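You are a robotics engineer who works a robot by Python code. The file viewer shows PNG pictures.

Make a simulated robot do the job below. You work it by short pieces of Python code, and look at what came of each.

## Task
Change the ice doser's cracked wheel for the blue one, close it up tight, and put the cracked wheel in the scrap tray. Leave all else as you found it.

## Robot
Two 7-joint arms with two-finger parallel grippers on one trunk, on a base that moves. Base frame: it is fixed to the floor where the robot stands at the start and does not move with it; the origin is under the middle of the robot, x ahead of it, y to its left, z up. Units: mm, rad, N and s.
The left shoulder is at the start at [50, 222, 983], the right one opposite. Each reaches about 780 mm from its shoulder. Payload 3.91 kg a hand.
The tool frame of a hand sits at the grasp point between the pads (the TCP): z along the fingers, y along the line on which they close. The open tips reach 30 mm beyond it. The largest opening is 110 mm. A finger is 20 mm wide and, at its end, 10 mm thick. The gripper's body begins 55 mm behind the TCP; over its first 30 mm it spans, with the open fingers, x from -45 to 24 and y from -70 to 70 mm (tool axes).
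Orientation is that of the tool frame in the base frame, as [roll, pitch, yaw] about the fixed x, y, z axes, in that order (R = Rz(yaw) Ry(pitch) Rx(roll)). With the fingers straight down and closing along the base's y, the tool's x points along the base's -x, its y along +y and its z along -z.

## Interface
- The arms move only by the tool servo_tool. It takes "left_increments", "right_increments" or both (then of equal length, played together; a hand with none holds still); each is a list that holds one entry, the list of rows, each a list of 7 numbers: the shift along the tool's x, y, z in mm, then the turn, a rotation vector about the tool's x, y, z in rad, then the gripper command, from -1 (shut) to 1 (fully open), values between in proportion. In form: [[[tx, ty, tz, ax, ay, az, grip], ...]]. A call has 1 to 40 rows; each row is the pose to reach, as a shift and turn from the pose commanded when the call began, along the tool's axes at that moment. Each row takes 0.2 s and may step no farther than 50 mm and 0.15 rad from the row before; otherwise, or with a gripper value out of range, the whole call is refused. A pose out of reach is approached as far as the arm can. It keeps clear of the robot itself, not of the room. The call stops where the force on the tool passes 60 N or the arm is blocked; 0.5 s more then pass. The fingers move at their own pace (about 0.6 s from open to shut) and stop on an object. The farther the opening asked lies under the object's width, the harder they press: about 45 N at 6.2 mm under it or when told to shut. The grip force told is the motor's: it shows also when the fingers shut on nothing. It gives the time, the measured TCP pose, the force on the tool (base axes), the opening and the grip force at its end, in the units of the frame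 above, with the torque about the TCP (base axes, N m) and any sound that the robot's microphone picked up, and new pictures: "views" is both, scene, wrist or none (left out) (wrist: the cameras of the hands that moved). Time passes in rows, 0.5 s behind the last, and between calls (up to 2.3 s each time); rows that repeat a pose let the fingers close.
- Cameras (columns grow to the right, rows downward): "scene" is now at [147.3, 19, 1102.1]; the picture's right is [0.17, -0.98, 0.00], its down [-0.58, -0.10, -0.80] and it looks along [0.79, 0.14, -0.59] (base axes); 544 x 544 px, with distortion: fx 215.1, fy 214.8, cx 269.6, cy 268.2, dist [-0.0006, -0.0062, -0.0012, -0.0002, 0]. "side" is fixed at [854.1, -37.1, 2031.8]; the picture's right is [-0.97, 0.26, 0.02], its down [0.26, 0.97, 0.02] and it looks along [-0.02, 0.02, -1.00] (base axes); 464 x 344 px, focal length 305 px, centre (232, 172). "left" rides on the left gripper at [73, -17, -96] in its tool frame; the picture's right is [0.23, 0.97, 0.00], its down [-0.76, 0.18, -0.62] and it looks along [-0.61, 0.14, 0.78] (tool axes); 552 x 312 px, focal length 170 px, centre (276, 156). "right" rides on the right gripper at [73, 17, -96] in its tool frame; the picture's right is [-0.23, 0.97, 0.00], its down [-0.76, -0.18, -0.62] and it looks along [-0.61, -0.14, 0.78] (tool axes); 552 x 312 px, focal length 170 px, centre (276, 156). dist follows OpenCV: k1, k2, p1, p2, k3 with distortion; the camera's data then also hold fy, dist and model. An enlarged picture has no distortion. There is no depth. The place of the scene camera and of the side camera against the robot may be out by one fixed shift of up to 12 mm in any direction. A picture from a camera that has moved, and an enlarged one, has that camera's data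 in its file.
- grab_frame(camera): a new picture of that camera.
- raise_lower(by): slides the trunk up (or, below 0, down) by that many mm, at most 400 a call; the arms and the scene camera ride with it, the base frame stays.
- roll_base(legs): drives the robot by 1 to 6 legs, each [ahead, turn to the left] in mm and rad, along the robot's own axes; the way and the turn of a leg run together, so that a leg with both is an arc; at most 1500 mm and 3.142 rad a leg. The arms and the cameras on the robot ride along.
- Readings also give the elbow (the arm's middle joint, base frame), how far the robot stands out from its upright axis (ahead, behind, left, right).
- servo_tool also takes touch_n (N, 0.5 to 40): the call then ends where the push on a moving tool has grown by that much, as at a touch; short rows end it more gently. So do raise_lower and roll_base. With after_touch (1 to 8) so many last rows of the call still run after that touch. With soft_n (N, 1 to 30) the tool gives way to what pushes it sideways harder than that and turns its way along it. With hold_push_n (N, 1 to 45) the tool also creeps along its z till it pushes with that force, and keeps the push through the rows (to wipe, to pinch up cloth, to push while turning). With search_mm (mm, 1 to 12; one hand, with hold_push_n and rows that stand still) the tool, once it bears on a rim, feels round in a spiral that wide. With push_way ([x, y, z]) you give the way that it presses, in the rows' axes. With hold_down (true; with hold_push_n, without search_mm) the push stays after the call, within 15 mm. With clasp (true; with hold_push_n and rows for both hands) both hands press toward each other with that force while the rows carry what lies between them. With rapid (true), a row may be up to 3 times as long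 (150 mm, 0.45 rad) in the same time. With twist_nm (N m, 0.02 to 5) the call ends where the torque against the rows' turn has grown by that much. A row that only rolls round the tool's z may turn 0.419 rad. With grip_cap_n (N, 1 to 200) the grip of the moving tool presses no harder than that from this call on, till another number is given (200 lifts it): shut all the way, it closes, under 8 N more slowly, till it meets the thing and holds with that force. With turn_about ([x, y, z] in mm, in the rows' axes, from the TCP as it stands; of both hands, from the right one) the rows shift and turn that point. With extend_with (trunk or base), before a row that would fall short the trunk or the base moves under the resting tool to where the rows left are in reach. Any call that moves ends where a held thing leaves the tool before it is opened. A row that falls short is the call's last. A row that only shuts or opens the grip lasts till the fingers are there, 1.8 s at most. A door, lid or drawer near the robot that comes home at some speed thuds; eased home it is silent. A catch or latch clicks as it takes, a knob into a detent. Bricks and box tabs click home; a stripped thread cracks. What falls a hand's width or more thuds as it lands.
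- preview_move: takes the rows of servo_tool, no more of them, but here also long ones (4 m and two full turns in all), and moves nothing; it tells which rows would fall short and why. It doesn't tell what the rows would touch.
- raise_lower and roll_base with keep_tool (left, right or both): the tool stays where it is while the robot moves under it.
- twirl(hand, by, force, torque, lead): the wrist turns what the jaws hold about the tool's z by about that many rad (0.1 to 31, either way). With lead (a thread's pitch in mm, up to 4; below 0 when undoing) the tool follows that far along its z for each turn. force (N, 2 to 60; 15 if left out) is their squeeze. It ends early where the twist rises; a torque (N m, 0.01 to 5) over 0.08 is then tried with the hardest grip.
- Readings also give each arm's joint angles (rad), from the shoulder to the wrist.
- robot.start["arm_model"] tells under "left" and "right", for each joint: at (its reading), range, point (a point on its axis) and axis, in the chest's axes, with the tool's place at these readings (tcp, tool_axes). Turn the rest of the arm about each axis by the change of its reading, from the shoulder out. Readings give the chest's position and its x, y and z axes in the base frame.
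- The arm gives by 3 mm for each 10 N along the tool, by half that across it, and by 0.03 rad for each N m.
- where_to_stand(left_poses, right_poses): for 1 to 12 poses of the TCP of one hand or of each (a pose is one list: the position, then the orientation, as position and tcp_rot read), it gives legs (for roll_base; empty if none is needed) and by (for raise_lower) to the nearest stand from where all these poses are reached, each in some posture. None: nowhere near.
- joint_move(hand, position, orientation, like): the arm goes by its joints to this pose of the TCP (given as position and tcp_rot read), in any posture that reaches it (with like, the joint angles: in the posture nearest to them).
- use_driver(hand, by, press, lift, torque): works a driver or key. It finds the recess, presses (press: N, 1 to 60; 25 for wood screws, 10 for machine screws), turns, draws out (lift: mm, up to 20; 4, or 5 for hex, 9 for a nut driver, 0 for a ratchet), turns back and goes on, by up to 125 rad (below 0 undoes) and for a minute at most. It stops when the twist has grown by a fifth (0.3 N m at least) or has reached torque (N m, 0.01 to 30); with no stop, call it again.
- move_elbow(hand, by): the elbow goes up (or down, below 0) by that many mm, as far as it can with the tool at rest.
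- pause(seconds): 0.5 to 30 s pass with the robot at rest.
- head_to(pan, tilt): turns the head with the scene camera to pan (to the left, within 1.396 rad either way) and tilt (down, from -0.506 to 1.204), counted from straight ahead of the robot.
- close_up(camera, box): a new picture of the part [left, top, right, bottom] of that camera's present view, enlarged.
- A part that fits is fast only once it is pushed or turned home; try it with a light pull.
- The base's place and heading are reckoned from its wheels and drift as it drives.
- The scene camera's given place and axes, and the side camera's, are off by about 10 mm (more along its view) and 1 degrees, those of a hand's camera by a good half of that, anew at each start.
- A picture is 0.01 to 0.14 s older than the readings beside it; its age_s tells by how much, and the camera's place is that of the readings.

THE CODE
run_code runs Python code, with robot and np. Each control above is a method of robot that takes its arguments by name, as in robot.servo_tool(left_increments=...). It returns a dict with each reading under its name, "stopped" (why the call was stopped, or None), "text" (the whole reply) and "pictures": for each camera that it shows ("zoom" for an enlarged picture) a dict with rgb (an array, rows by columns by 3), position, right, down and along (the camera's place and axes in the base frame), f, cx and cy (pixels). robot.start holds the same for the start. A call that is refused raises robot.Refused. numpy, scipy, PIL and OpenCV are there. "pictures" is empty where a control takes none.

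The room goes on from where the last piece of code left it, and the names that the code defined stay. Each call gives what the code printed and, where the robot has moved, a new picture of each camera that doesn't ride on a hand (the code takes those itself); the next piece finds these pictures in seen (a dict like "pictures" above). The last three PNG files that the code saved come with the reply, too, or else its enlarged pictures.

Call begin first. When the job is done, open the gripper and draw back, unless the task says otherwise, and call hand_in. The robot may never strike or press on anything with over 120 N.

Request:
begin()

```text
The code runs in /workdir/runs/start0.
time_s: 0.0
left_position: [301.1, 162.7, 1060.8]
left_tcp_rot: [-3.141, 0.001, -3.139]
left_force: [0.4, -1.0, 0.3]
left_torque: [-0.01, 0.0, 0.0]
left_gripper_width: 110.1
left_gripper_force: 0.1
left_joint angles: [2.162, 0.75, -1.29, 1.909, -0.873, 2.011, -1.752]
left_elbow: [239.7, 410.8, 1118.2]
right_position: [266.2, -361.1, 989.7]
right_tcp_rot: [-3.141, 0.003, 3.139]
right_force: [-0.4, -0.7, 0.3]
right_torque: [-0.02, 0.02, 0.01]
right_gripper_width: 109.9
right_gripper_force: 0.1
right_joint angles: [0.403, 1.997, 0.112, 2.114, -0.942, 1.789, -2.592]
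right_elbow: [19.7, -491.7, 1106.5]
trunk travel left (down, up): [-225.0, 257.0]
robot x, y, heading: [-0.6, -2.6, 0.001]
stands out: [345.0, 293.0, 477.0, 565.0]
chest position: [-0.2, 0.3, 983.1]
chest axes: [[1.0, 0.0, 0.0], [0.0, 1.0, 0.0], [0.0, 0.0, 1.0]]
head pan, tilt: [0.175, 0.635]
at 0 s; pictures: scene, side
```

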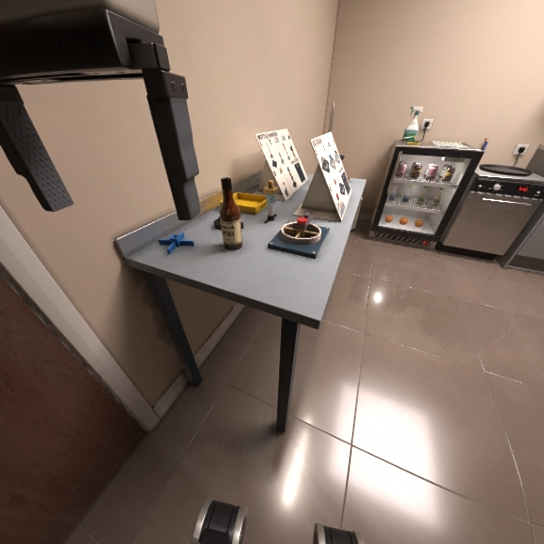

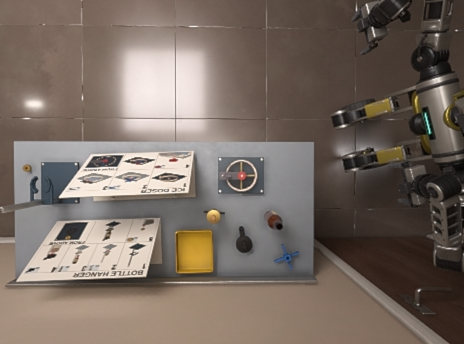

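```python
from PIL import Image
import cv2
def save(p,name):
    Image.fromarray(p['rgb']).save(name)
r=robot.close_up(camera='side',box=[50,135,210,215]); save(r['pictures']['zoom'],'a.png')
r=robot.close_up(camera='side',box=[195,140,315,290]); save(r['pictures']['zoom'],'b.png')
r=robot.close_up(camera='scene',box=[240,120,370,270]); save(r['pictures']['zoom'],'c.png')
print(r['text'])
print(robot.start.keys())
print(robot.start['arm_model'])
```

```text
3.62 times; it has an f, cx and cy of its own
dict_keys(['stopped', 'text', 'time_s', 'left_position', 'left_tcp_rot', 'left_force', 'left_torque', 'left_gripper_width', 'left_gripper_force', 'left_joint angles', 'left_elbow', 'right_position', 'right_tcp_rot', 'right_force', 'right_torque', 'right_gripper_width', 'right_gripper_force', 'right_joint angles', 'right_elbow', 'trunk travel left (down, up)', 'robot x, y, heading', 'stands out', 'chest position', 'chest axes', 'head pan, tilt', 'pictures', 'arm_model'])
{'left': {'at': [2.16176, 0.75032, -1.28962, 1.90904, -0.87197, 2.00992, -1.75301], 'range': [[-1.15192, 2.96706], [-0.40143, 2.56563], [-2.56563, 2.56563], [0.03491, 2.51327], [-2.86234, 2.86234], [-2.00713, 2.00713], [-3.00197, 3.00197]], 'point': [[50.0, 157.8, 0.0], [50.0, 222.2, 0.0], [104.2, 283.1, 36.4], [238.6, 411.1, 133.2], [267.9, 337.4, 184.1], [300.3, 163.2, 267.7], [300.4, 163.1, 212.7]], 'axis': [[0.0, -1.0, 0.0], [-0.5572, 0.0, 0.8304], [-0.6074, -0.6818, -0.4076], [0.6924, -0.203, -0.6924], [-0.1658, 0.8892, -0.4264], [0.9831, 0.1833, 0.0001], [-0.0004, 0.0013, 1.0]], 'slides': [False, False, False, False, False, False, False], 'tcp': [300.4, 163.0, 77.7], 'tool_axes': [[-1.0, -0.0021, -0.0004], [-0.0021, 1.0, -0.0013], [0.0004, -0.0013, -1.0]]}, 'right': {'at': [0.40335, 1.99631, 0.11083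, 2.11307, -0.94178, 1.78896, -2.59129], 'range': [[-1.15192, 2.96706], [-0.40143, 2.56563], [-2.56563, 2.56563], [0.03491, 2.51327], [-2.86234, 2.86234], [-2.00713, 2.00713], [-3.00197, 3.00197]], 'point': [[50.0, -157.8, 0.0], [50.0, -222.2, 0.0], [35.5, -303.6, 33.9], [19.3, -492.4, 122.7], [102.3, -460.6, 154.2], [265.3, -360.9, 196.8], [265.4, -360.8, 141.8]], 'axis': [[0.0, -1.0, 0.0], [-0.9197, 0.0, -0.3925], [-0.162, -0.9108, 0.3797], [-0.4571, 0.4103, 0.7891], [0.8327, 0.5092, 0.2176], [-0.5217, 0.8531, -0.0003], [0.0011, 0.0003, -1.0]], 'slides': [False, False, False, False, False, False, False], 'tcp': [265.5, -360.8, 6.8], 'tool_axes': [[-1.0, 0.0014, -0.0011], [0.0014, 1.0, 0.0003], [0.0011, 0.0003, -1.0]]}}
at 0 s; pictures: a.png, b.png, c.png
```

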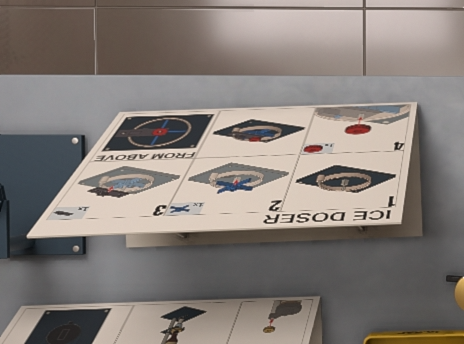

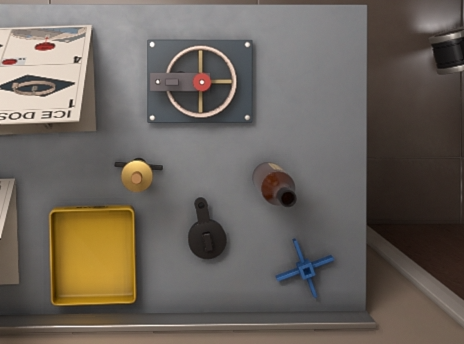

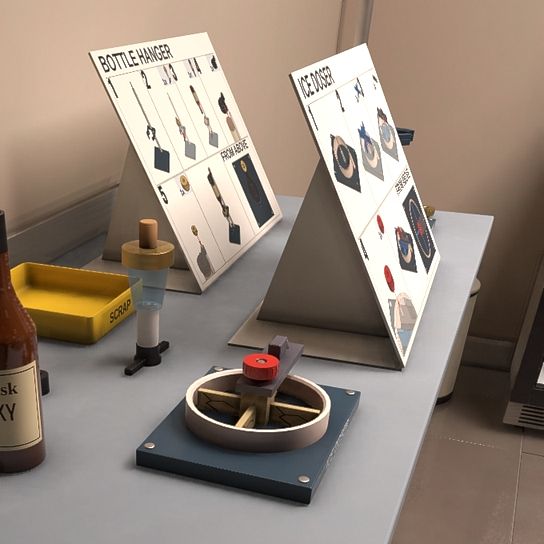

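```python
def zoom(cam,box,name,rot=0,scale=1):
    r=robot.close_up(camera=cam,box=box); p=r['pictures']['zoom']
    im=Image.fromarray(p['rgb'])
    if rot: im=im.rotate(rot,expand=True)
    if scale!=1: im=im.resize((int(im.width*scale),int(im.height*scale)),Image.LANCZOS)
    im.save(name); return p
zoom('side',[125,145,202,202],'a.png',180,2)
zoom('side',[60,145,137,202],'b.png',180,2)
zoom('scene',[260,195,340,275],'c.png',0,1.5)
print({k:v for k,v in robot.start['pictures']['side'].items() if k!='rgb'})
print({k:v for k,v in robot.start['pictures']['scene'].items() if k!='rgb'})
```

```text
{'position': array([ 854.1,  -37.1, 2031.8]), 'right': array([-0.9662,  0.2567,  0.0226]), 'down': array([0.2571, 0.9662, 0.0178]), 'along': array([-0.0173,  0.023 , -0.9996]), 'f': 305.4, 'cx': 232.0, 'cy': 172.0, 'age_s': 0.082}
{'position': array([ 147.3,   19. , 1102.1]), 'right': array([ 0.174 , -0.9848,  0.    ]), 'down': array([-0.5849, -0.1033, -0.8045]), 'along': array([ 0.7922,  0.14  , -0.5939]), 'f': 215.1, 'cx': 269.6, 'cy': 268.2, 'fy': 214.8, 'dist': array([-0.0006, -0.0062, -0.0012, -0.0002,  0.    ]), 'model': 'radial', 'age_s': 0.079}
at 0 s; pictures: a.png, b.png, c.png
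```

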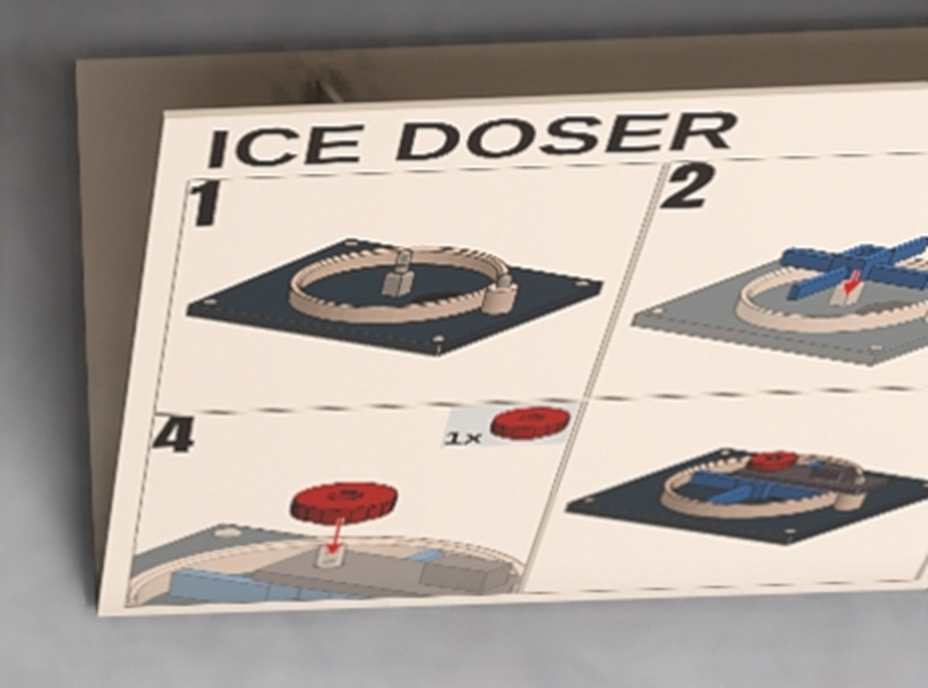

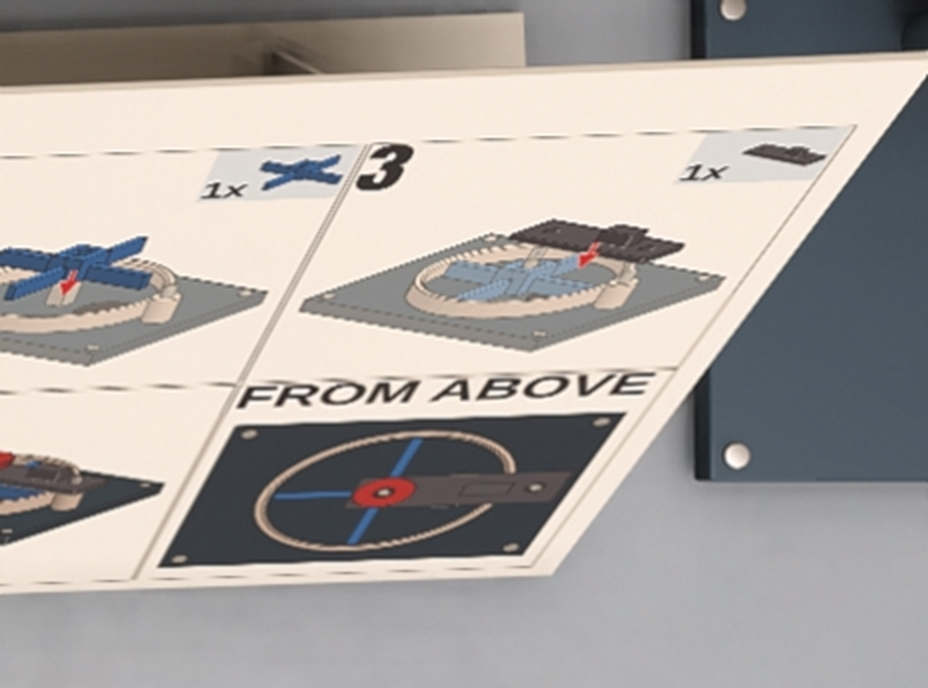

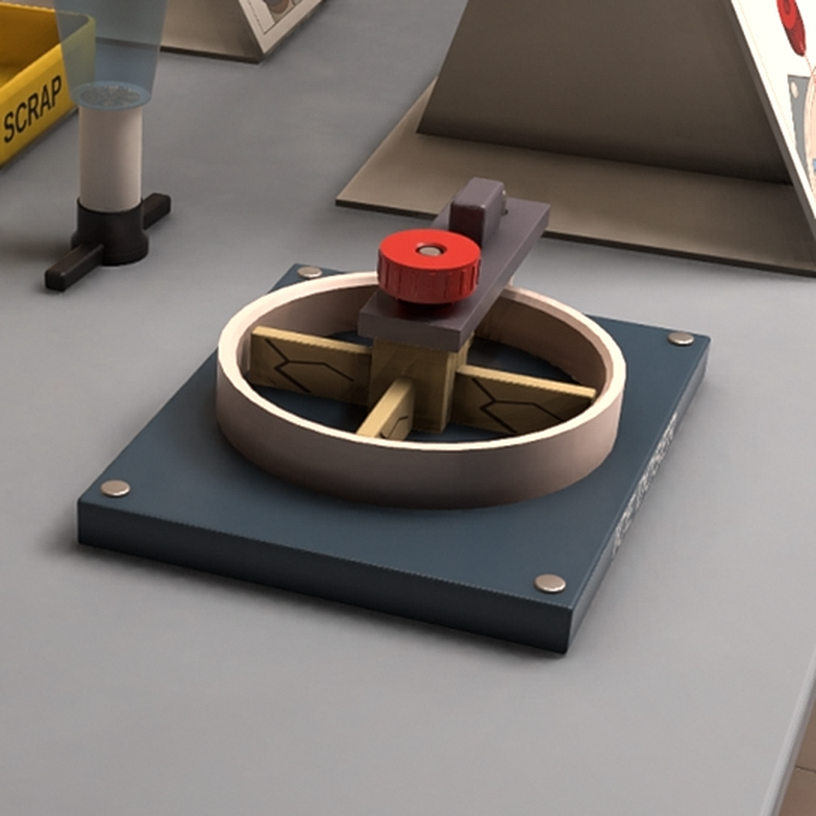

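```python
from scipy.spatial.transform import Rotation as Rot
def ray(p,u,v):
    fy=p.get('fy',p['f'])
    x=(u-p['cx'])/p['f']; y=(v-p['cy'])/fy
    if 'dist' in p and p['dist'] is not None:
        K=np.array([[p['f'],0,p['cx']],[0,fy,p['cy']],[0,0,1]])
        x,y=cv2.undistortPoints(np.array([[[u,v]]],float),K,np.array(p['dist'],float))[0,0]
    d=np.array(p['right'])*x+np.array(p['down'])*y+np.array(p['along'])
    return np.array(p['position'],float),d/np.linalg.norm(d)
def onz(p,u,v,z):
    o,d=ray(p,u,v); return o+d*(z-o[2])/d[2]
def tri(*rays):
    A=np.zeros((3,3));b=np.zeros(3)
    for o,d in rays:
        M=np.eye(3)-np.outer(d,d);A+=M;b+=M@o
    x=np.linalg.solve(A,b)
    return x,[float(np.linalg.norm(np.cross(x-o,d))) for o,d in rays]
def proj(p,X):
    v=np.array(X,float)-p['position']
    z=v@p['along']
    return np.array([p['cx']+p['f']*(v@p['right'])/z,p['cy']+p.get('fy',p['f'])*(v@p['down'])/z])
np.set_printoptions(precision=2,suppress=True)
S=robot.start['pictures']['side'];C=robot.start['pictures']['scene']
print('knob',tri(ray(S,195+202/3.867*0+202*0.2586,140+82*0.2586),ray(C,260+430/10.2,195+251/10.2)))
pz=robot.close_up(camera='side',box=[195,140,315,290])['pictures']['zoom']
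pc=robot.close_up(camera='scene',box=[260,195,340,275])['pictures']['zoom']
print('knob',tri(ray(pz,202,82),ray(pc,430/1.5,251/1.5)))
for a,b in [((151,45),(681,339)),((247,45),(550,583)),((247,117),(115,488)),((151,118),(309,272))]:
    print(tri(ray(pz,*a),ray(pc,b[0]/1.5,b[1]/1.5)))
print('corner',tri(ray(S,314,141),ray(C,320,321)))
print('corner',tri(ray(S,314,277),ray(C,124,258)))
```

```text
knob (array([764.28,  -3.41, 834.8 ]), [31.710716059140854, 31.71071605914085])
knob (array([798.92,  22.02, 819.21]), [6.684686962308366, 6.684686962308359])
(array([868.98, -65.04, 763.23]), [5.709817092338403, 5.709817092338406])
(array([700.47, -21.15, 762.92]), [4.9781492834381025, 4.978149283438112])
(array([732.6 , 108.72, 762.77]), [8.313868072301315, 8.313868072301254])
(array([902.18,  65.28, 762.74]), [8.211649854810117, 8.21164985481008])
corner (array([461.83, -39.66, 740.08]), [5.46436477434961, 5.464364774349594])
corner (array([600.92, 527.72, 742.63]), [12.05136014884724, 12.0513601488473])
at 0 s; pictures: 008_zoom.png, 009_zoom.png
```

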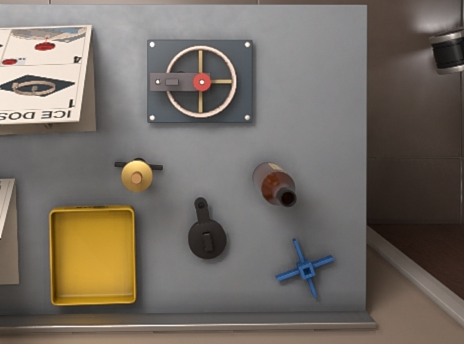

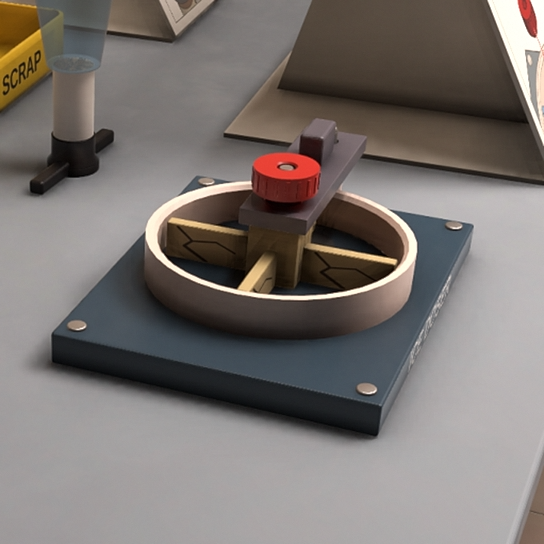

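```python
c0=np.array([461.8,-39.7]); ex=np.array([0.968,-0.251]); ey=np.array([0.251,0.968])
def tf(X): 
    v=np.array(X[:2])-c0; return np.array([v@ex,v@ey])
for n,(u,v,z) in dict(knob=(202,82,819),blue=(306,270,765),bottletop=(288,197,950),bottlebase=(270,180,741),lid=(207,240,750),tray=(92,256,741),trayc=(135,207,780),yel=(137,175,860)).items():
    X=onz(pz,u,v,z);print(n,X,tf(X))
for n,(u,v,z) in dict(cardtop=(192,197,1000),cardbot=(195,151,741),cardfoot=(197,197,741),far=(14,141,741)).items():
    X=onz(S,u,v,z);print(n,X,tf(X))
print(tri(ray(pz,288,197),ray(C,226,180)))
print(tri(ray(S,189.5,196),ray(C,310,139)))
r=robot.head_to(pan=-0.8,tilt=0.6); save(r['pictures']['scene'],'a.png')
r=robot.head_to(pan=0.2,tilt=1.1); save(r['pictures']['scene'],'b.png')
```

```text
knob [798.9   15.34 819.  ] [312.5  137.89]
blue [700.76 398.5  765.  ] [121.32 484.16]
bottletop [721.33 217.09 950.  ] [186.77 313.72]
bottlebase [719.98 226.87 741.  ] [183.01 322.85]
lid [861.37 301.81 750.  ] [301.06 430.88]
tray [1074.2   277.09  741.  ] [513.28 460.37]
trayc [970.59 202.61 780.  ] [431.69 362.26]
yel [946.04 136.18 860.  ] [424.6 291.8]
cardtop [ 988.39   33.47 1000.  ] [491.37 203.  ]
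cardbot [ 959.67 -132.97  741.  ] [505.35  34.68]
cardfoot [1001.76   56.64  741.  ] [498.5  228.79]
far [1673.96 -364.78  741.  ] [1254.96  -10.43]
(array([718.03, 227.19, 949.18]), [10.070396072778198, 10.070396072778236])
(array([ 992.54,   28.94, 1022.59]), [2.327779877460055, 2.3277798774600362])
at 3 s; pictures: scene, side, a.png, b.png
```

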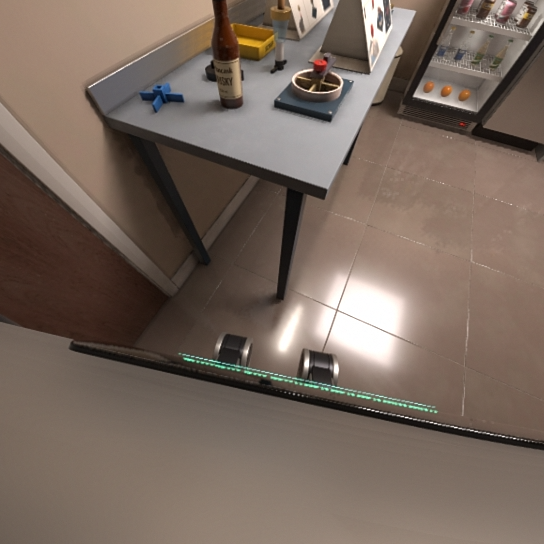

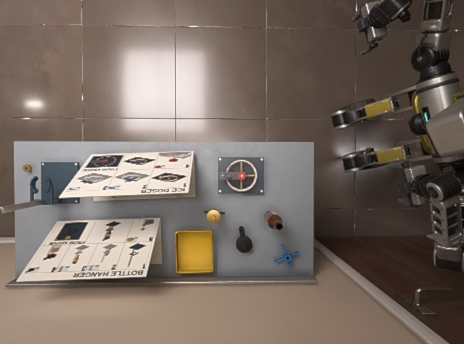

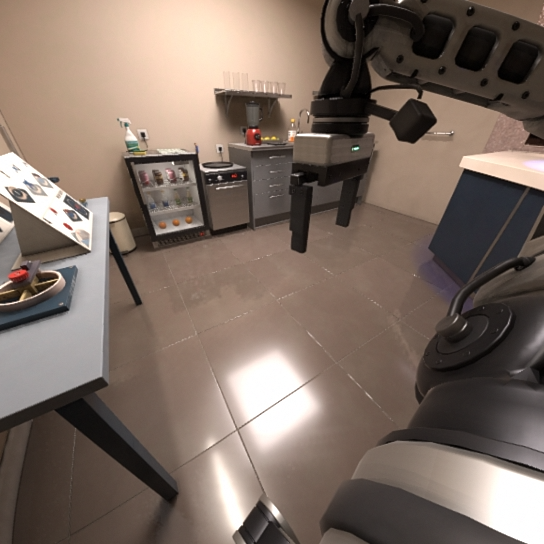

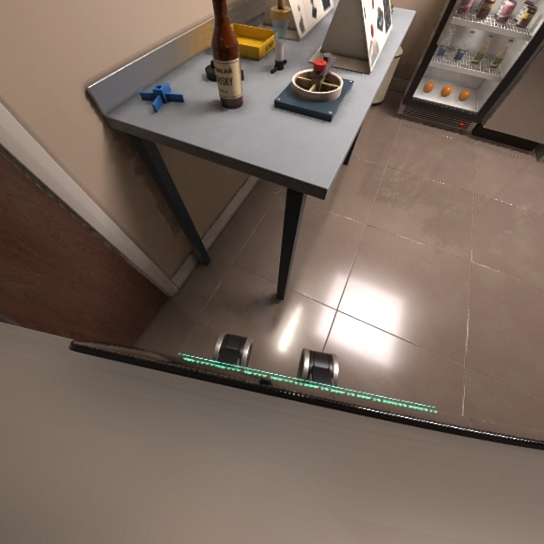

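```python
zoom('side',[310,20,464,290],'a.png',0,2.5)
for n,f in (('left','b.png'),('right','c.png')):
    r=robot.grab_frame(camera=n); p=r['pictures'][n]; Image.fromarray(p['rgb']).resize((1104,624)).save(f)
    print({k:v for k,v in p.items() if k!='rgb'})
```

```text
{'position': array([ 226.3,  148.8, 1156.4]), 'right': array([-0.23,  0.97, -0.  ]), 'down': array([0.76, 0.18, 0.62]), 'along': array([ 0.61,  0.14, -0.78]), 'f': 170.4, 'cx': 276.0, 'cy': 156.0, 'age_s': 0.092}
{'position': array([ 191.6, -343.8, 1085.6]), 'right': array([0.23, 0.97, 0.  ]), 'down': array([ 0.76, -0.18,  0.62]), 'along': array([ 0.61, -0.14, -0.78]), 'f': 170.4, 'cx': 276.0, 'cy': 156.0, 'age_s': 0.096}
at 3 s; pictures: a.png, b.png, c.png
```

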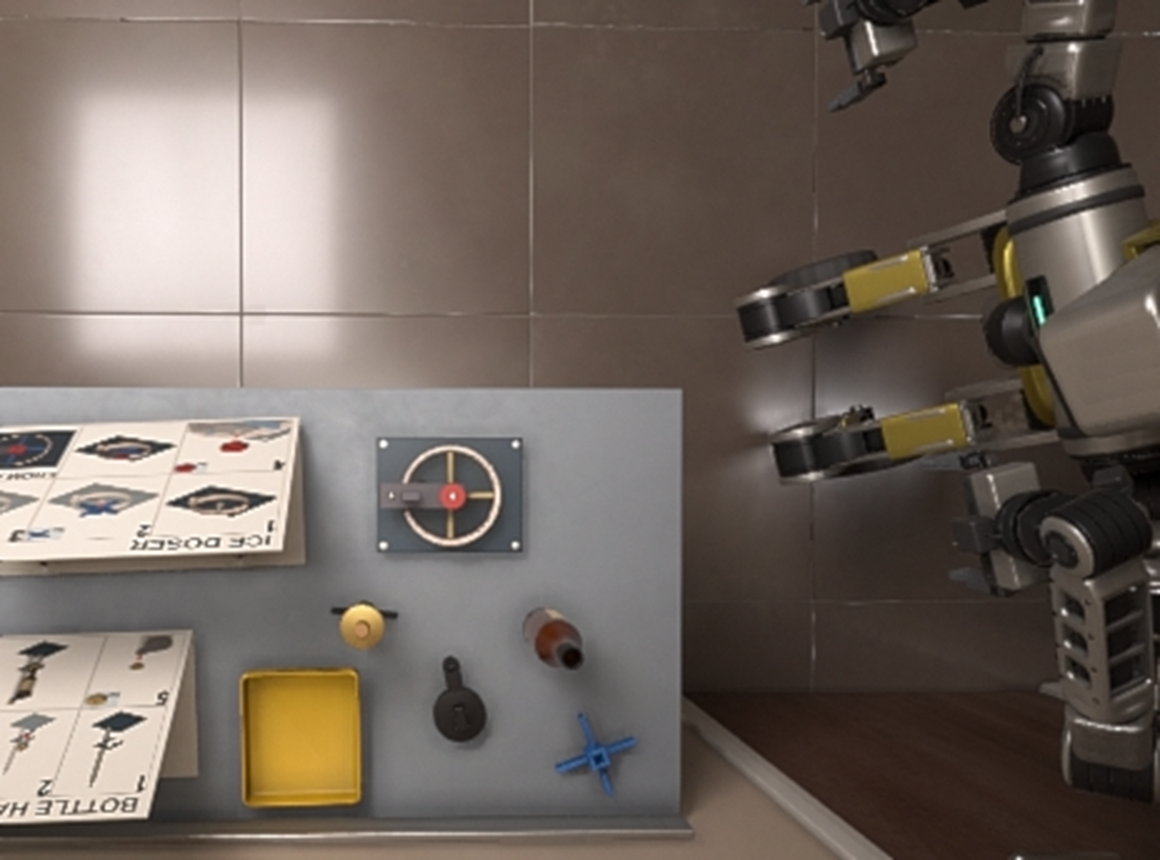

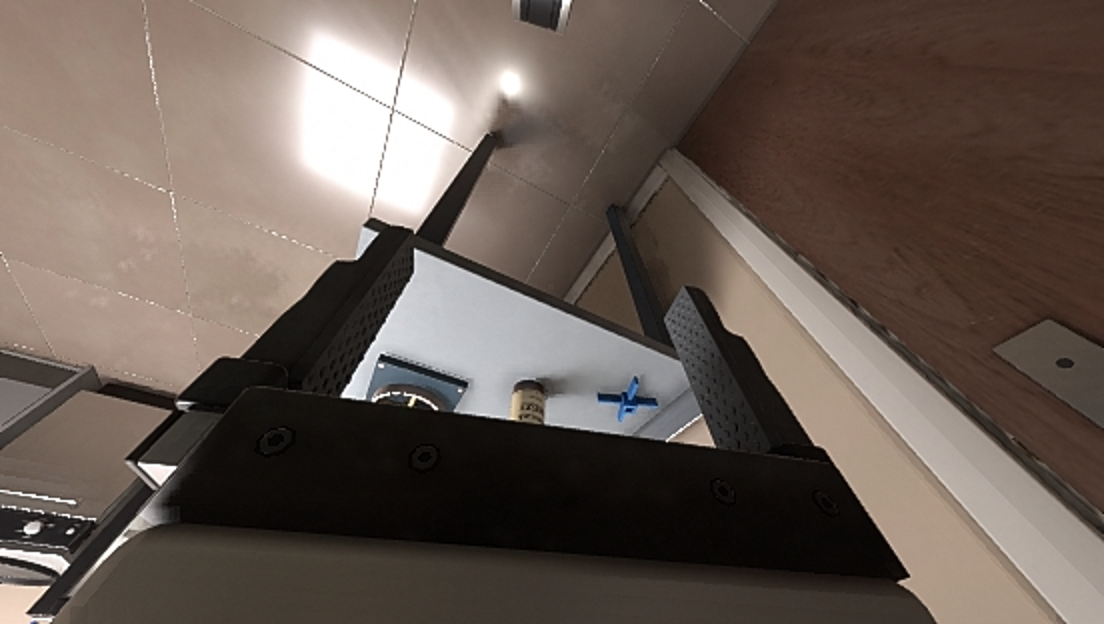

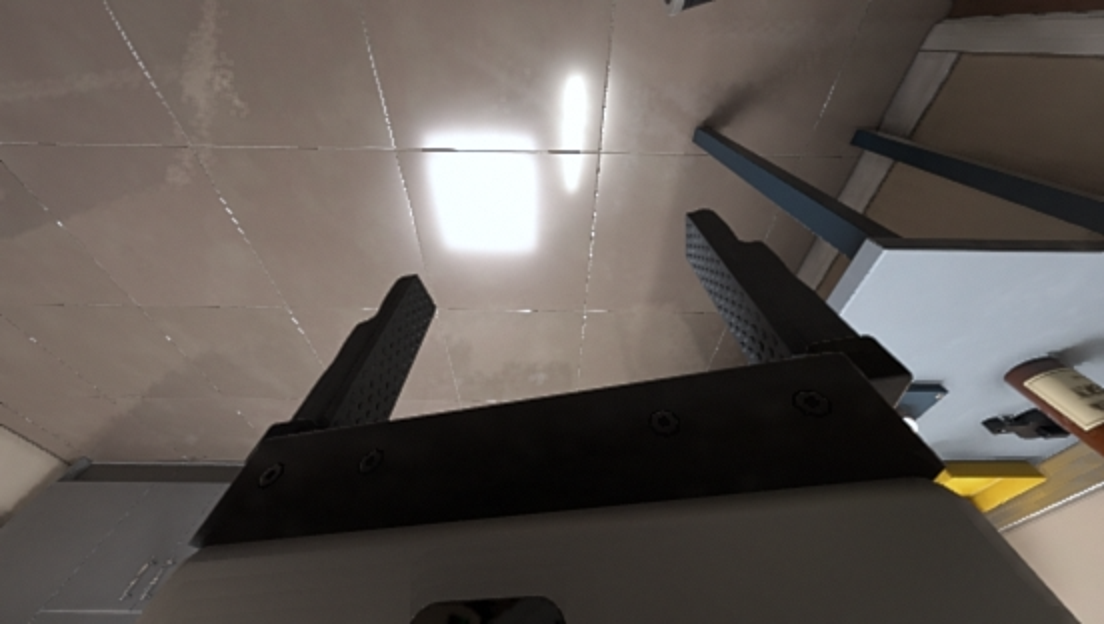

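```python
C2=seen['scene']; S2=seen['side']
def s2(u,v): return 310+u/7.532,20+v/7.532
print('R knee',tri(ray(C2,319,357),ray(S2,*s2(750,322))))
print('L knee',tri(ray(C2,234,342),ray(S2,*s2(785,460))))
print('leg foot',onz(C2,281,298,0),tf(onz(C2,281,298,0)))
print('leg foot',onz(C2,204,263,0),tf(onz(C2,204,263,0)))
print('leg foot',onz(C2,347,164,0),tf(onz(C2,347,164,0)))
for z in (700,800,900,1000,1100):
    print(z,onz(S2,*s2(985,330),z),onz(S2,*s2(995,250),z),onz(S2,*s2(1035,305),z))
def W(t,z): 
    v=c0+ex*t[0]+ey*t[1]; return [float(v[0]),float(v[1]),float(z)]
hd=np.arctan2(ey[1],ey[0]);print(hd)
def down(yaw): return [np.pi,0,yaw+np.pi]
for hand in ('left','right'):
    print(robot.where_to_stand(**{hand+'_poses':[W((312,138),800)+down(hd),W((121,484),770)+down(hd),W((513,450),800)+down(hd)]})['text'])
```

```text
R knee (array([ 128.54, -118.98,  934.47]), [108.15083880539171, 108.1508388053917])
L knee (array([ 145.59,  -66.91, 1042.11]), [89.34732421553893, 89.34732421553893])
leg foot [484.13  30.83   0.  ] [ 3.91 73.87]
leg foot [600.03 488.81   0.  ] [  1.15 546.29]
leg foot [1595.34 -261.12    0.  ] [1152.84   70.18]
700 [-179.77 -230.44  700.  ] [-196.88 -274.    700.  ] [-212.08 -237.12  700.  ]
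800 [-102.14 -215.93  800.  ] [-117.97 -256.21  800.  ] [-132.03 -222.1   800.  ]
900 [ -24.51 -201.41  900.  ] [ -39.06 -238.43  900.  ] [ -51.97 -207.08  900.  ]
1000 [  53.12 -186.89 1000.  ] [  39.86 -220.64 1000.  ] [  28.08 -192.07 1000.  ]
1100 [ 130.75 -172.37 1100.  ] [ 118.77 -202.85 1100.  ] [ 108.14 -177.05 1100.  ]
1.3170863793674155
legs: [[0.0, -0.419], [738.7, 0.0], [0.0, 0.419]]
by: -200.0
legs: None
by: None
at 3 s; pictures: scene, side
```

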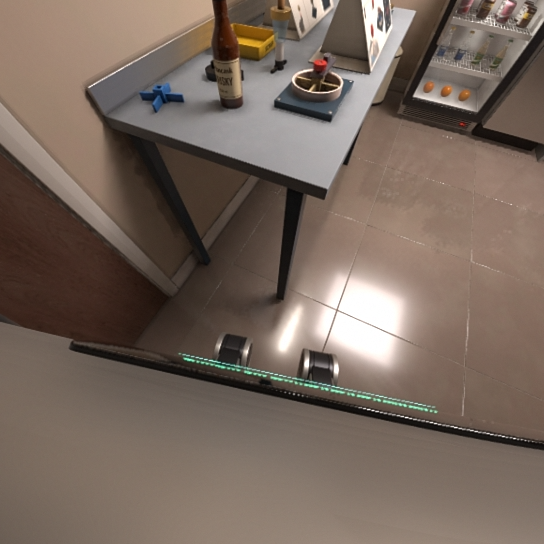

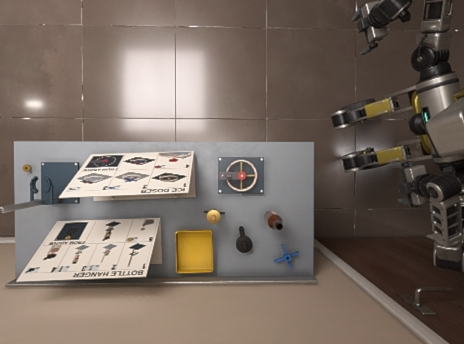

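```python
pq=robot.close_up(camera='side',box=[310,20,464,290])['pictures']['zoom']
def q(u,v): return ray(pq,u/2.5,v/2.5)
print('R knee',tri(ray(C2,319,357),q(750,322)))
print('L knee',tri(ray(C2,234,342),q(785,460)))
for z in (500,600,700,800,900,1000,1100):
    print(z,[onz(pq,u/2.5,v/2.5,z)[:2] for u,v in ((985,330),(995,250),(1035,305),(930,265),(850,295))])
r=robot.head_to(pan=0.0,tilt=1.2); save(r['pictures']['scene'],'b.png')
zoom('side',[325,70,464,190],'a.png',0,2.5)
```

```text
R knee (array([ 198.67, -123.35,  345.58]), [0.7566790624162871, 0.756679062416306])
L knee (array([192.15, 136.49, 334.36]), [11.18712882118624, 11.18712882118632])
500 [array([-102.95,   -8.26]), array([-149.81, -127.07]), array([-190.8 ,  -26.27]), array([ -42.74, -130.44]), array([  93.2 , -116.92])]
600 [array([-40.47, -10.15]), array([ -84.27, -121.19]), array([-122.58,  -26.98]), array([  15.8 , -124.34]), array([ 142.87, -111.71])]
700 [array([ 22.01, -12.03]), array([ -18.73, -115.32]), array([-54.37, -27.68]), array([  74.35, -118.25]), array([ 192.55, -106.5 ])]
800 [array([ 84.49, -13.91]), array([  46.81, -109.45]), array([ 13.84, -28.39]), array([ 132.9 , -112.16]), array([ 242.22, -101.29])]
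900 [array([146.96, -15.79]), array([ 112.34, -103.57]), array([ 82.06, -29.1 ]), array([ 191.45, -106.06]), array([291.89, -96.07])]
1000 [array([209.44, -17.68]), array([177.88, -97.7 ]), array([150.27, -29.8 ]), array([250.  , -99.97]), array([341.57, -90.86])]
1100 [array([271.92, -19.56]), array([243.42, -91.83]), array([218.48, -30.51]), array([308.55, -93.88]), array([391.24, -85.65])]
at 4 s; pictures: scene, side, b.png, a.png
```

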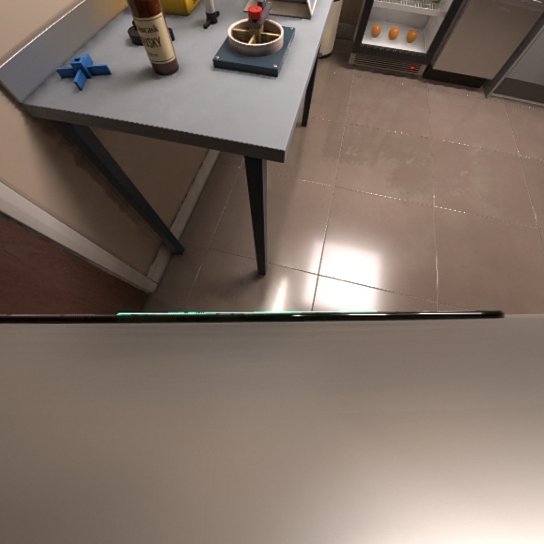

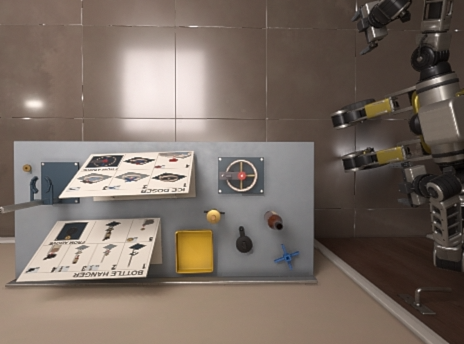

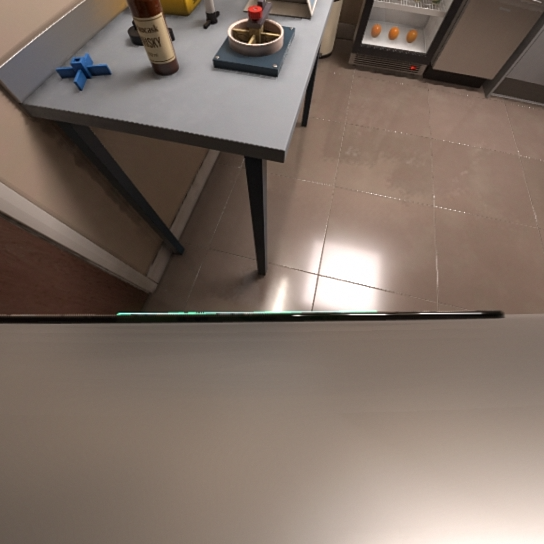

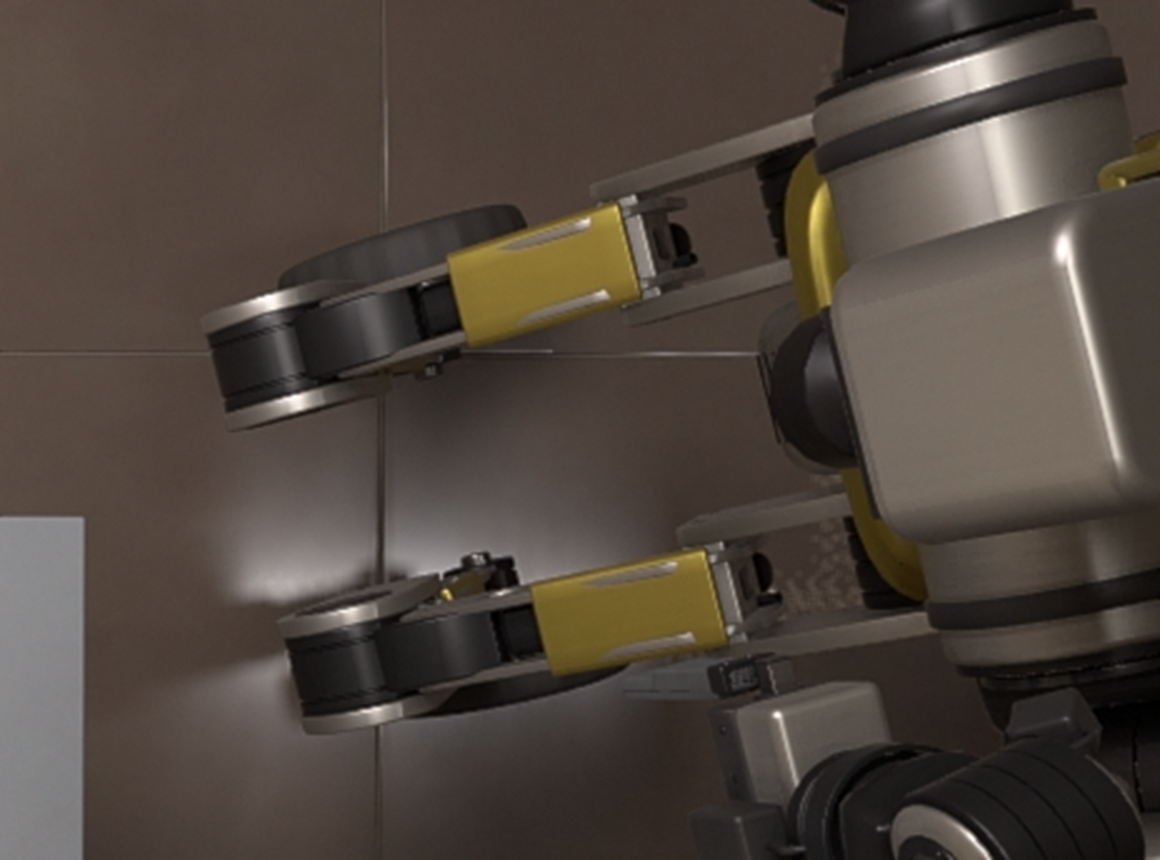

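```python
last={}
def upd(r):
    for k,v in r.items():
        if k not in('pictures',): last[k]=v
    return r
def pose(h):
    return np.array(last[h+'_position'],float),Rot.from_euler('xyz',last[h+'_tcp_rot']).as_matrix()
def Rdown(yaw): return Rot.from_euler('xyz',[np.pi,0,yaw+np.pi]).as_matrix()
def yawof(R): return float(np.arctan2(-R[1,0],-R[0,0]))
def g_of(w): return float(np.clip(w/55-1,-1,1))
grip={'left':1.0,'right':1.0}
def st(h,r=None):
    p,R=pose(h)
    print(h,'t',last['time_s'],'p',p,'yaw %.1f'%np.degrees(yawof(R)),'z-axis',np.round(R[:,2],3).tolist(),'F',last[h+'_force'],'T',last[h+'_torque'],'w',last[h+'_gripper_width'],'gf',last[h+'_gripper_force'],'elbow',last[h+'_elbow'],'stopped',last.get('stopped'))
def rows_to(h,way,g=None,step=30,astep=0.12,hold=0):
    p0,R0=pose(h); rows=[]; pa,Ra=p0,R0
    g=grip[h] if g is None else g
    for pb,Rb in way:
        pb=pa if pb is None else np.array(pb,float); Rb=Ra if Rb is None else Rb
        rv=Rot.from_matrix(Ra.T@Rb).as_rotvec()
        n=max(1,int(np.ceil(max(np.linalg.norm(pb-pa)/step,np.linalg.norm(rv)/astep))))
        for i in range(1,n+1):
            p=pa+(pb-pa)*i/n; R=Ra@Rot.from_rotvec(rv*i/n).as_matrix()
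            rows.append([*map(float,R0.T@(p-p0)),*map(float,Rot.from_matrix(R0.T@R).as_rotvec()),g])
        pa,Ra=pb,Rb
    rows+= [rows[-1]]*hold
    return rows
def extra(r):
    import re
    for l in r['text'].split('\n'):
        if not re.match(r'(time_s|left_|right_|trunk travel|robot x|stands out|chest|head pan)',l): print('  |',l)
def go(h,p=None,R=None,g=None,step=30,astep=0.12,hold=1,way=None,quiet=False,**kw):
    rows=rows_to(h,way or [(p,R)],g,step,astep,hold)
    assert len(rows)<=40,len(rows)
    if g is not None: grip[h]=g
    r=upd(robot.servo_tool(**{h+'_increments':[rows]},**kw))
    if not quiet: st(h); extra(r)
    return r
def prev(h,way,step=50):
    r=robot.preview_move(**{h+'_increments':[rows_to(h,way,step=step,astep=0.15)]}); print(r['text']); return r
r=upd(robot.raise_lower(by=110)); 
r=upd(robot.head_to(pan=0.45,tilt=0.75))
r=upd(robot.roll_base(legs=[[180,0]])); print(r['text'])
```

```text
time_s: 9.4
left_position: [475.5, 162.9, 1171.7]
left_tcp_rot: [-3.14, 0.0, -3.142]
left_force: [0.0, -0.4, -0.2]
left_torque: [-0.03, 0.0, 0.01]
left_gripper_width: 110.1
left_gripper_force: 0.0
left_joint angles: [2.168, 0.747, -1.29, 1.901, -0.869, 2.014, -1.754]
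left_elbow: [415.4, 411.0, 1223.4]
right_position: [441.2, -361.0, 1099.8]
right_tcp_rot: [-3.141, 0.0, 3.137]
right_force: [-0.8, 0.1, 0.4]
right_torque: [-0.01, 0.0, -0.02]
right_gripper_width: 109.9
right_gripper_force: 0.1
right_joint angles: [0.398, 2.0, 0.12, 2.107, -0.937, 1.794, -2.594]
right_elbow: [193.6, -488.1, 1216.9]
trunk travel left (down, up): [-333.0, 150.0]
robot x, y, heading: [173.5, 3.6, -0.002]
stands out: [345.0, 293.0, 476.0, 565.0]
chest position: [175.6, 0.4, 1090.8]
chest axes: [[1.0, -0.003, -0.0002], [0.003, 1.0, 0.0], [0.0002, 0.0, 1.0]]
head pan, tilt: [0.45, 0.749]
at 9 s; pictures: scene, side
```

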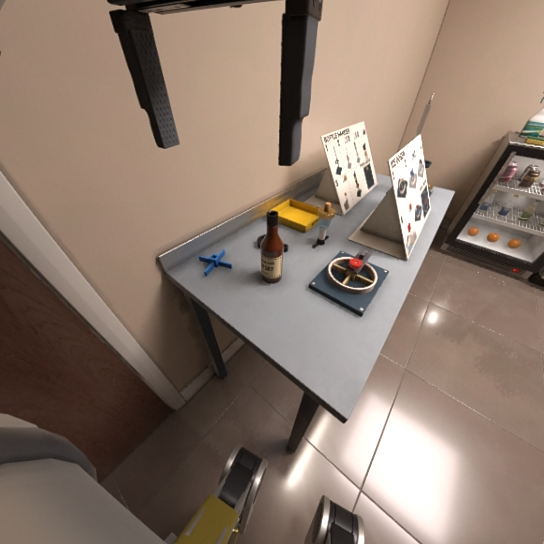

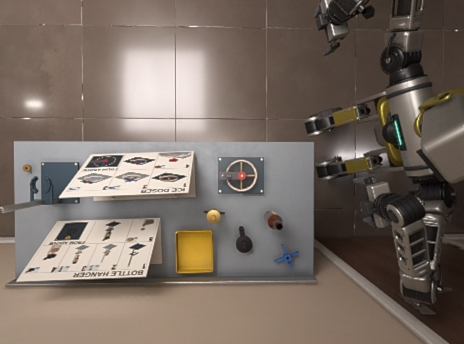

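```python
C3=seen['scene']
pb1=zoom('scene',[180,230,250,300],'a.png',0,1.5)
pb2=zoom('side',[255,230,335,290],'b.png',0,2)
pb3=zoom('scene',[305,235,395,325],'c.png',0,1.5)
for uv in ((185,405),(215,373)):
    X=onz(C3,*uv,0);print(X,tf(X))
for uv in ((347,417),(166,275)):
    X=onz(C3,*uv,741);print(X,tf(X))
```

```text
[409.56 549.49   0.  ] [-198.45  557.22]
[596.94 508.24  -0.  ] [ -6.72 564.33]
[457.62 -37.23 741.  ] [-4.66  1.34]
[589.11 525.89 741.  ] [-18.73 579.45]
at 9 s; pictures: a.png, b.png, c.png
```

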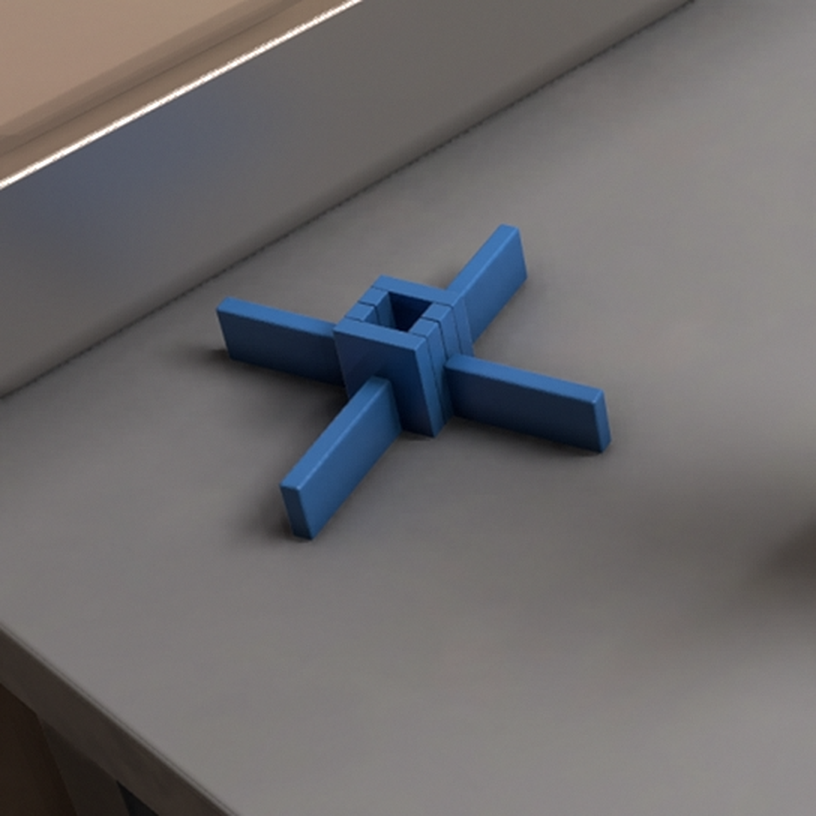

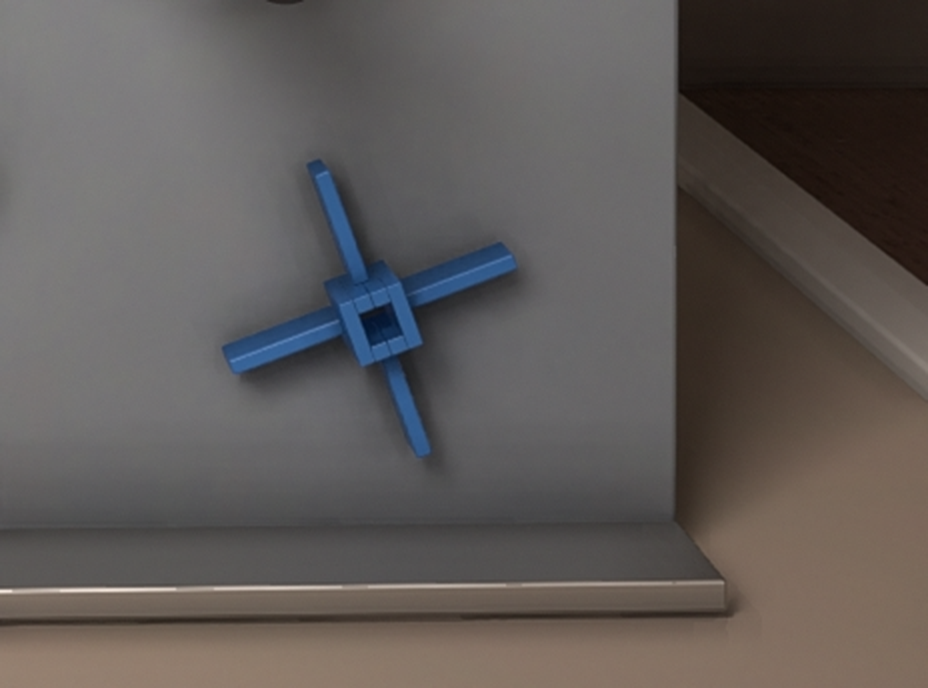

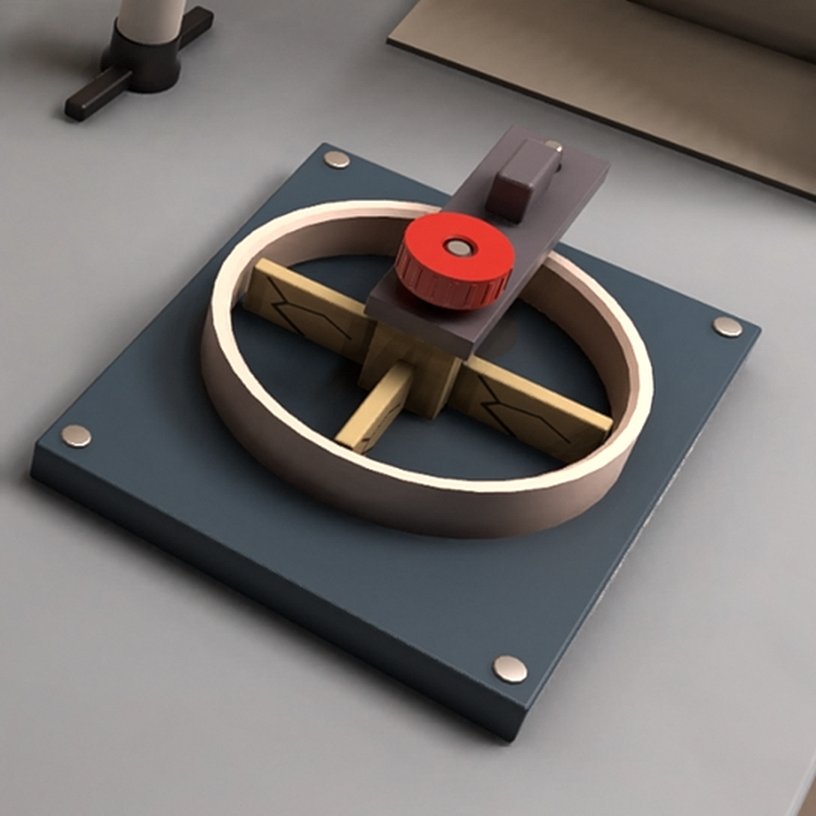

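```python
def a(u,v): return ray(pb1,u/1.5,v/1.5)
def b(u,v): return ray(pb2,u/2,v/2)
for s1,s2_ in (((334,325),(422,346)),((382,276),(364,366)),((463,292),(340,308)),((421,340),(402,287)),((290,486),(514,259)),((508,227),(235,367)),((226,301),(423,455)),((598,394),(321,174))):
    print(tri(a(*s1),b(*s2_)))
print('side')
for uv in ((422,346),(364,366),(340,308),(402,287)): print(onz(pb2,uv[0]/2,uv[1]/2,772))
for uv in ((514,259),(235,367),(423,455),(321,174)): print(onz(pb2,uv[0]/2,uv[1]/2,762))
print('rail',tf(onz(pb2,400/2,524/2,741)),tf(onz(pb2,676/2,521/2,741)))
for z in (790,800,810): print(z,tf(onz(pb2,724/2,581/2,z)),tf(onz(pb2,724/2,610/2,z)))
print('scene')
for uv in ((421,340),(434,437),(598,394),(606,451),(290,486),(305,539)): print([onz(pb1,uv[0]/1.5,uv[1]/1.5,z) for z in (741,761,771)])
```

```text
(array([682.99, 419.37, 772.95]), [9.718690792814668, 9.71869079281455])
(array([705.41, 420.97, 772.41]), [9.58093305506507, 9.580933055065003])
(array([708.93, 397.82, 772.53]), [9.166798356128748, 9.166798356128949])
(array([685.7 , 394.83, 775.03]), [8.493335123411134, 8.49333512341105])
(array([639.84, 402.71, 758.87]), [10.285501245471083, 10.285501245471028])
(array([750.25, 413.52, 759.8 ]), [9.670396346404695, 9.670396346404797])
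(array([690.47, 463.6 , 759.64]), [10.32557126917813, 10.325571269178344])
(array([702.05, 352.95, 758.88]), [9.178442526934386, 9.178442526934493])
side
[687.68 410.5  772.  ]
[709.95 411.99 772.  ]
[713.02 389.21 772.  ]
[689.26 387.75 772.  ]
[645.59 391.99 762.  ]
[754.61 403.42 762.  ]
[696.18 452.99 762.  ]
[706.13 343.12 762.  ]
rail [107.32 568.69] [  3.86 569.02]
790 [  0.78 573.19] [  0.79 583.67]
800 [  3.82 569.38] [  3.83 579.79]
810 [  6.87 565.58] [  6.88 575.9 ]
scene
[array([714.96, 433.36, 741.  ]), array([697.16, 416.35, 761.  ]), array([688.26, 407.85, 771.  ])]
[array([683.42, 406.27, 741.  ]), array([667.  , 390.45, 761.  ]), array([658.79, 382.53, 771.  ])]
[array([717.18, 376.  , 741.  ]), array([699.28, 361.51, 761.  ]), array([690.34, 354.26, 771.  ])]
[array([698.75, 361.49, 741.  ]), array([681.66, 347.63, 761.  ]), array([673.11, 340.7 , 771.  ])]
[array([651.32, 429.22, 741.  ]), array([636.31, 412.39, 761.  ]), array([628.8 , 403.98, 771.  ])]
[array([637.09, 413.29, 741.  ]), array([622.7 , 397.16, 761.  ]), array([615.51, 389.1 , 771.  ])]
at 9 s; pictures: none, as the robot has not moved
```

```python
def wr(name='a.png',h='left',scale=2):
    p=robot.grab_frame(camera=h)['pictures'][h]
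    Image.fromarray(p['rgb']).resize((552*scale,312*scale),Image.LANCZOS).save(name); return p
Ry=Rdown(np.radians(5.8))
prev('left',[([560,330,1050],Ry),([660,385,950],Ry),([697,404,790],Ry)])
go('left',way=[([560,330,1050],Ry)],g=g_of(50))
print(last['left_joint angles'],last['stands out'])
wr()
```

```text
every row is in reach
left t 11.8 p [ 561.4  331.2 1050.4] yaw 5.9 z-axis [-0.001, -0.003, -1.0] F [-0.8, -0.4, -0.2] T [0.02, 0.02, -0.05] w 49.9 gf 0.1 elbow [338.3, 492.0, 1151.9] stopped None
  | left joints allow a turn about the tool's z of: [0.698, -5.411]
[2.096, 1.201, -1.7, 1.861, -1.276, 1.859, -2.346] [432.0, 293.0, 556.0, 565.0]
at 12 s; pictures: scene, side, a.png
```

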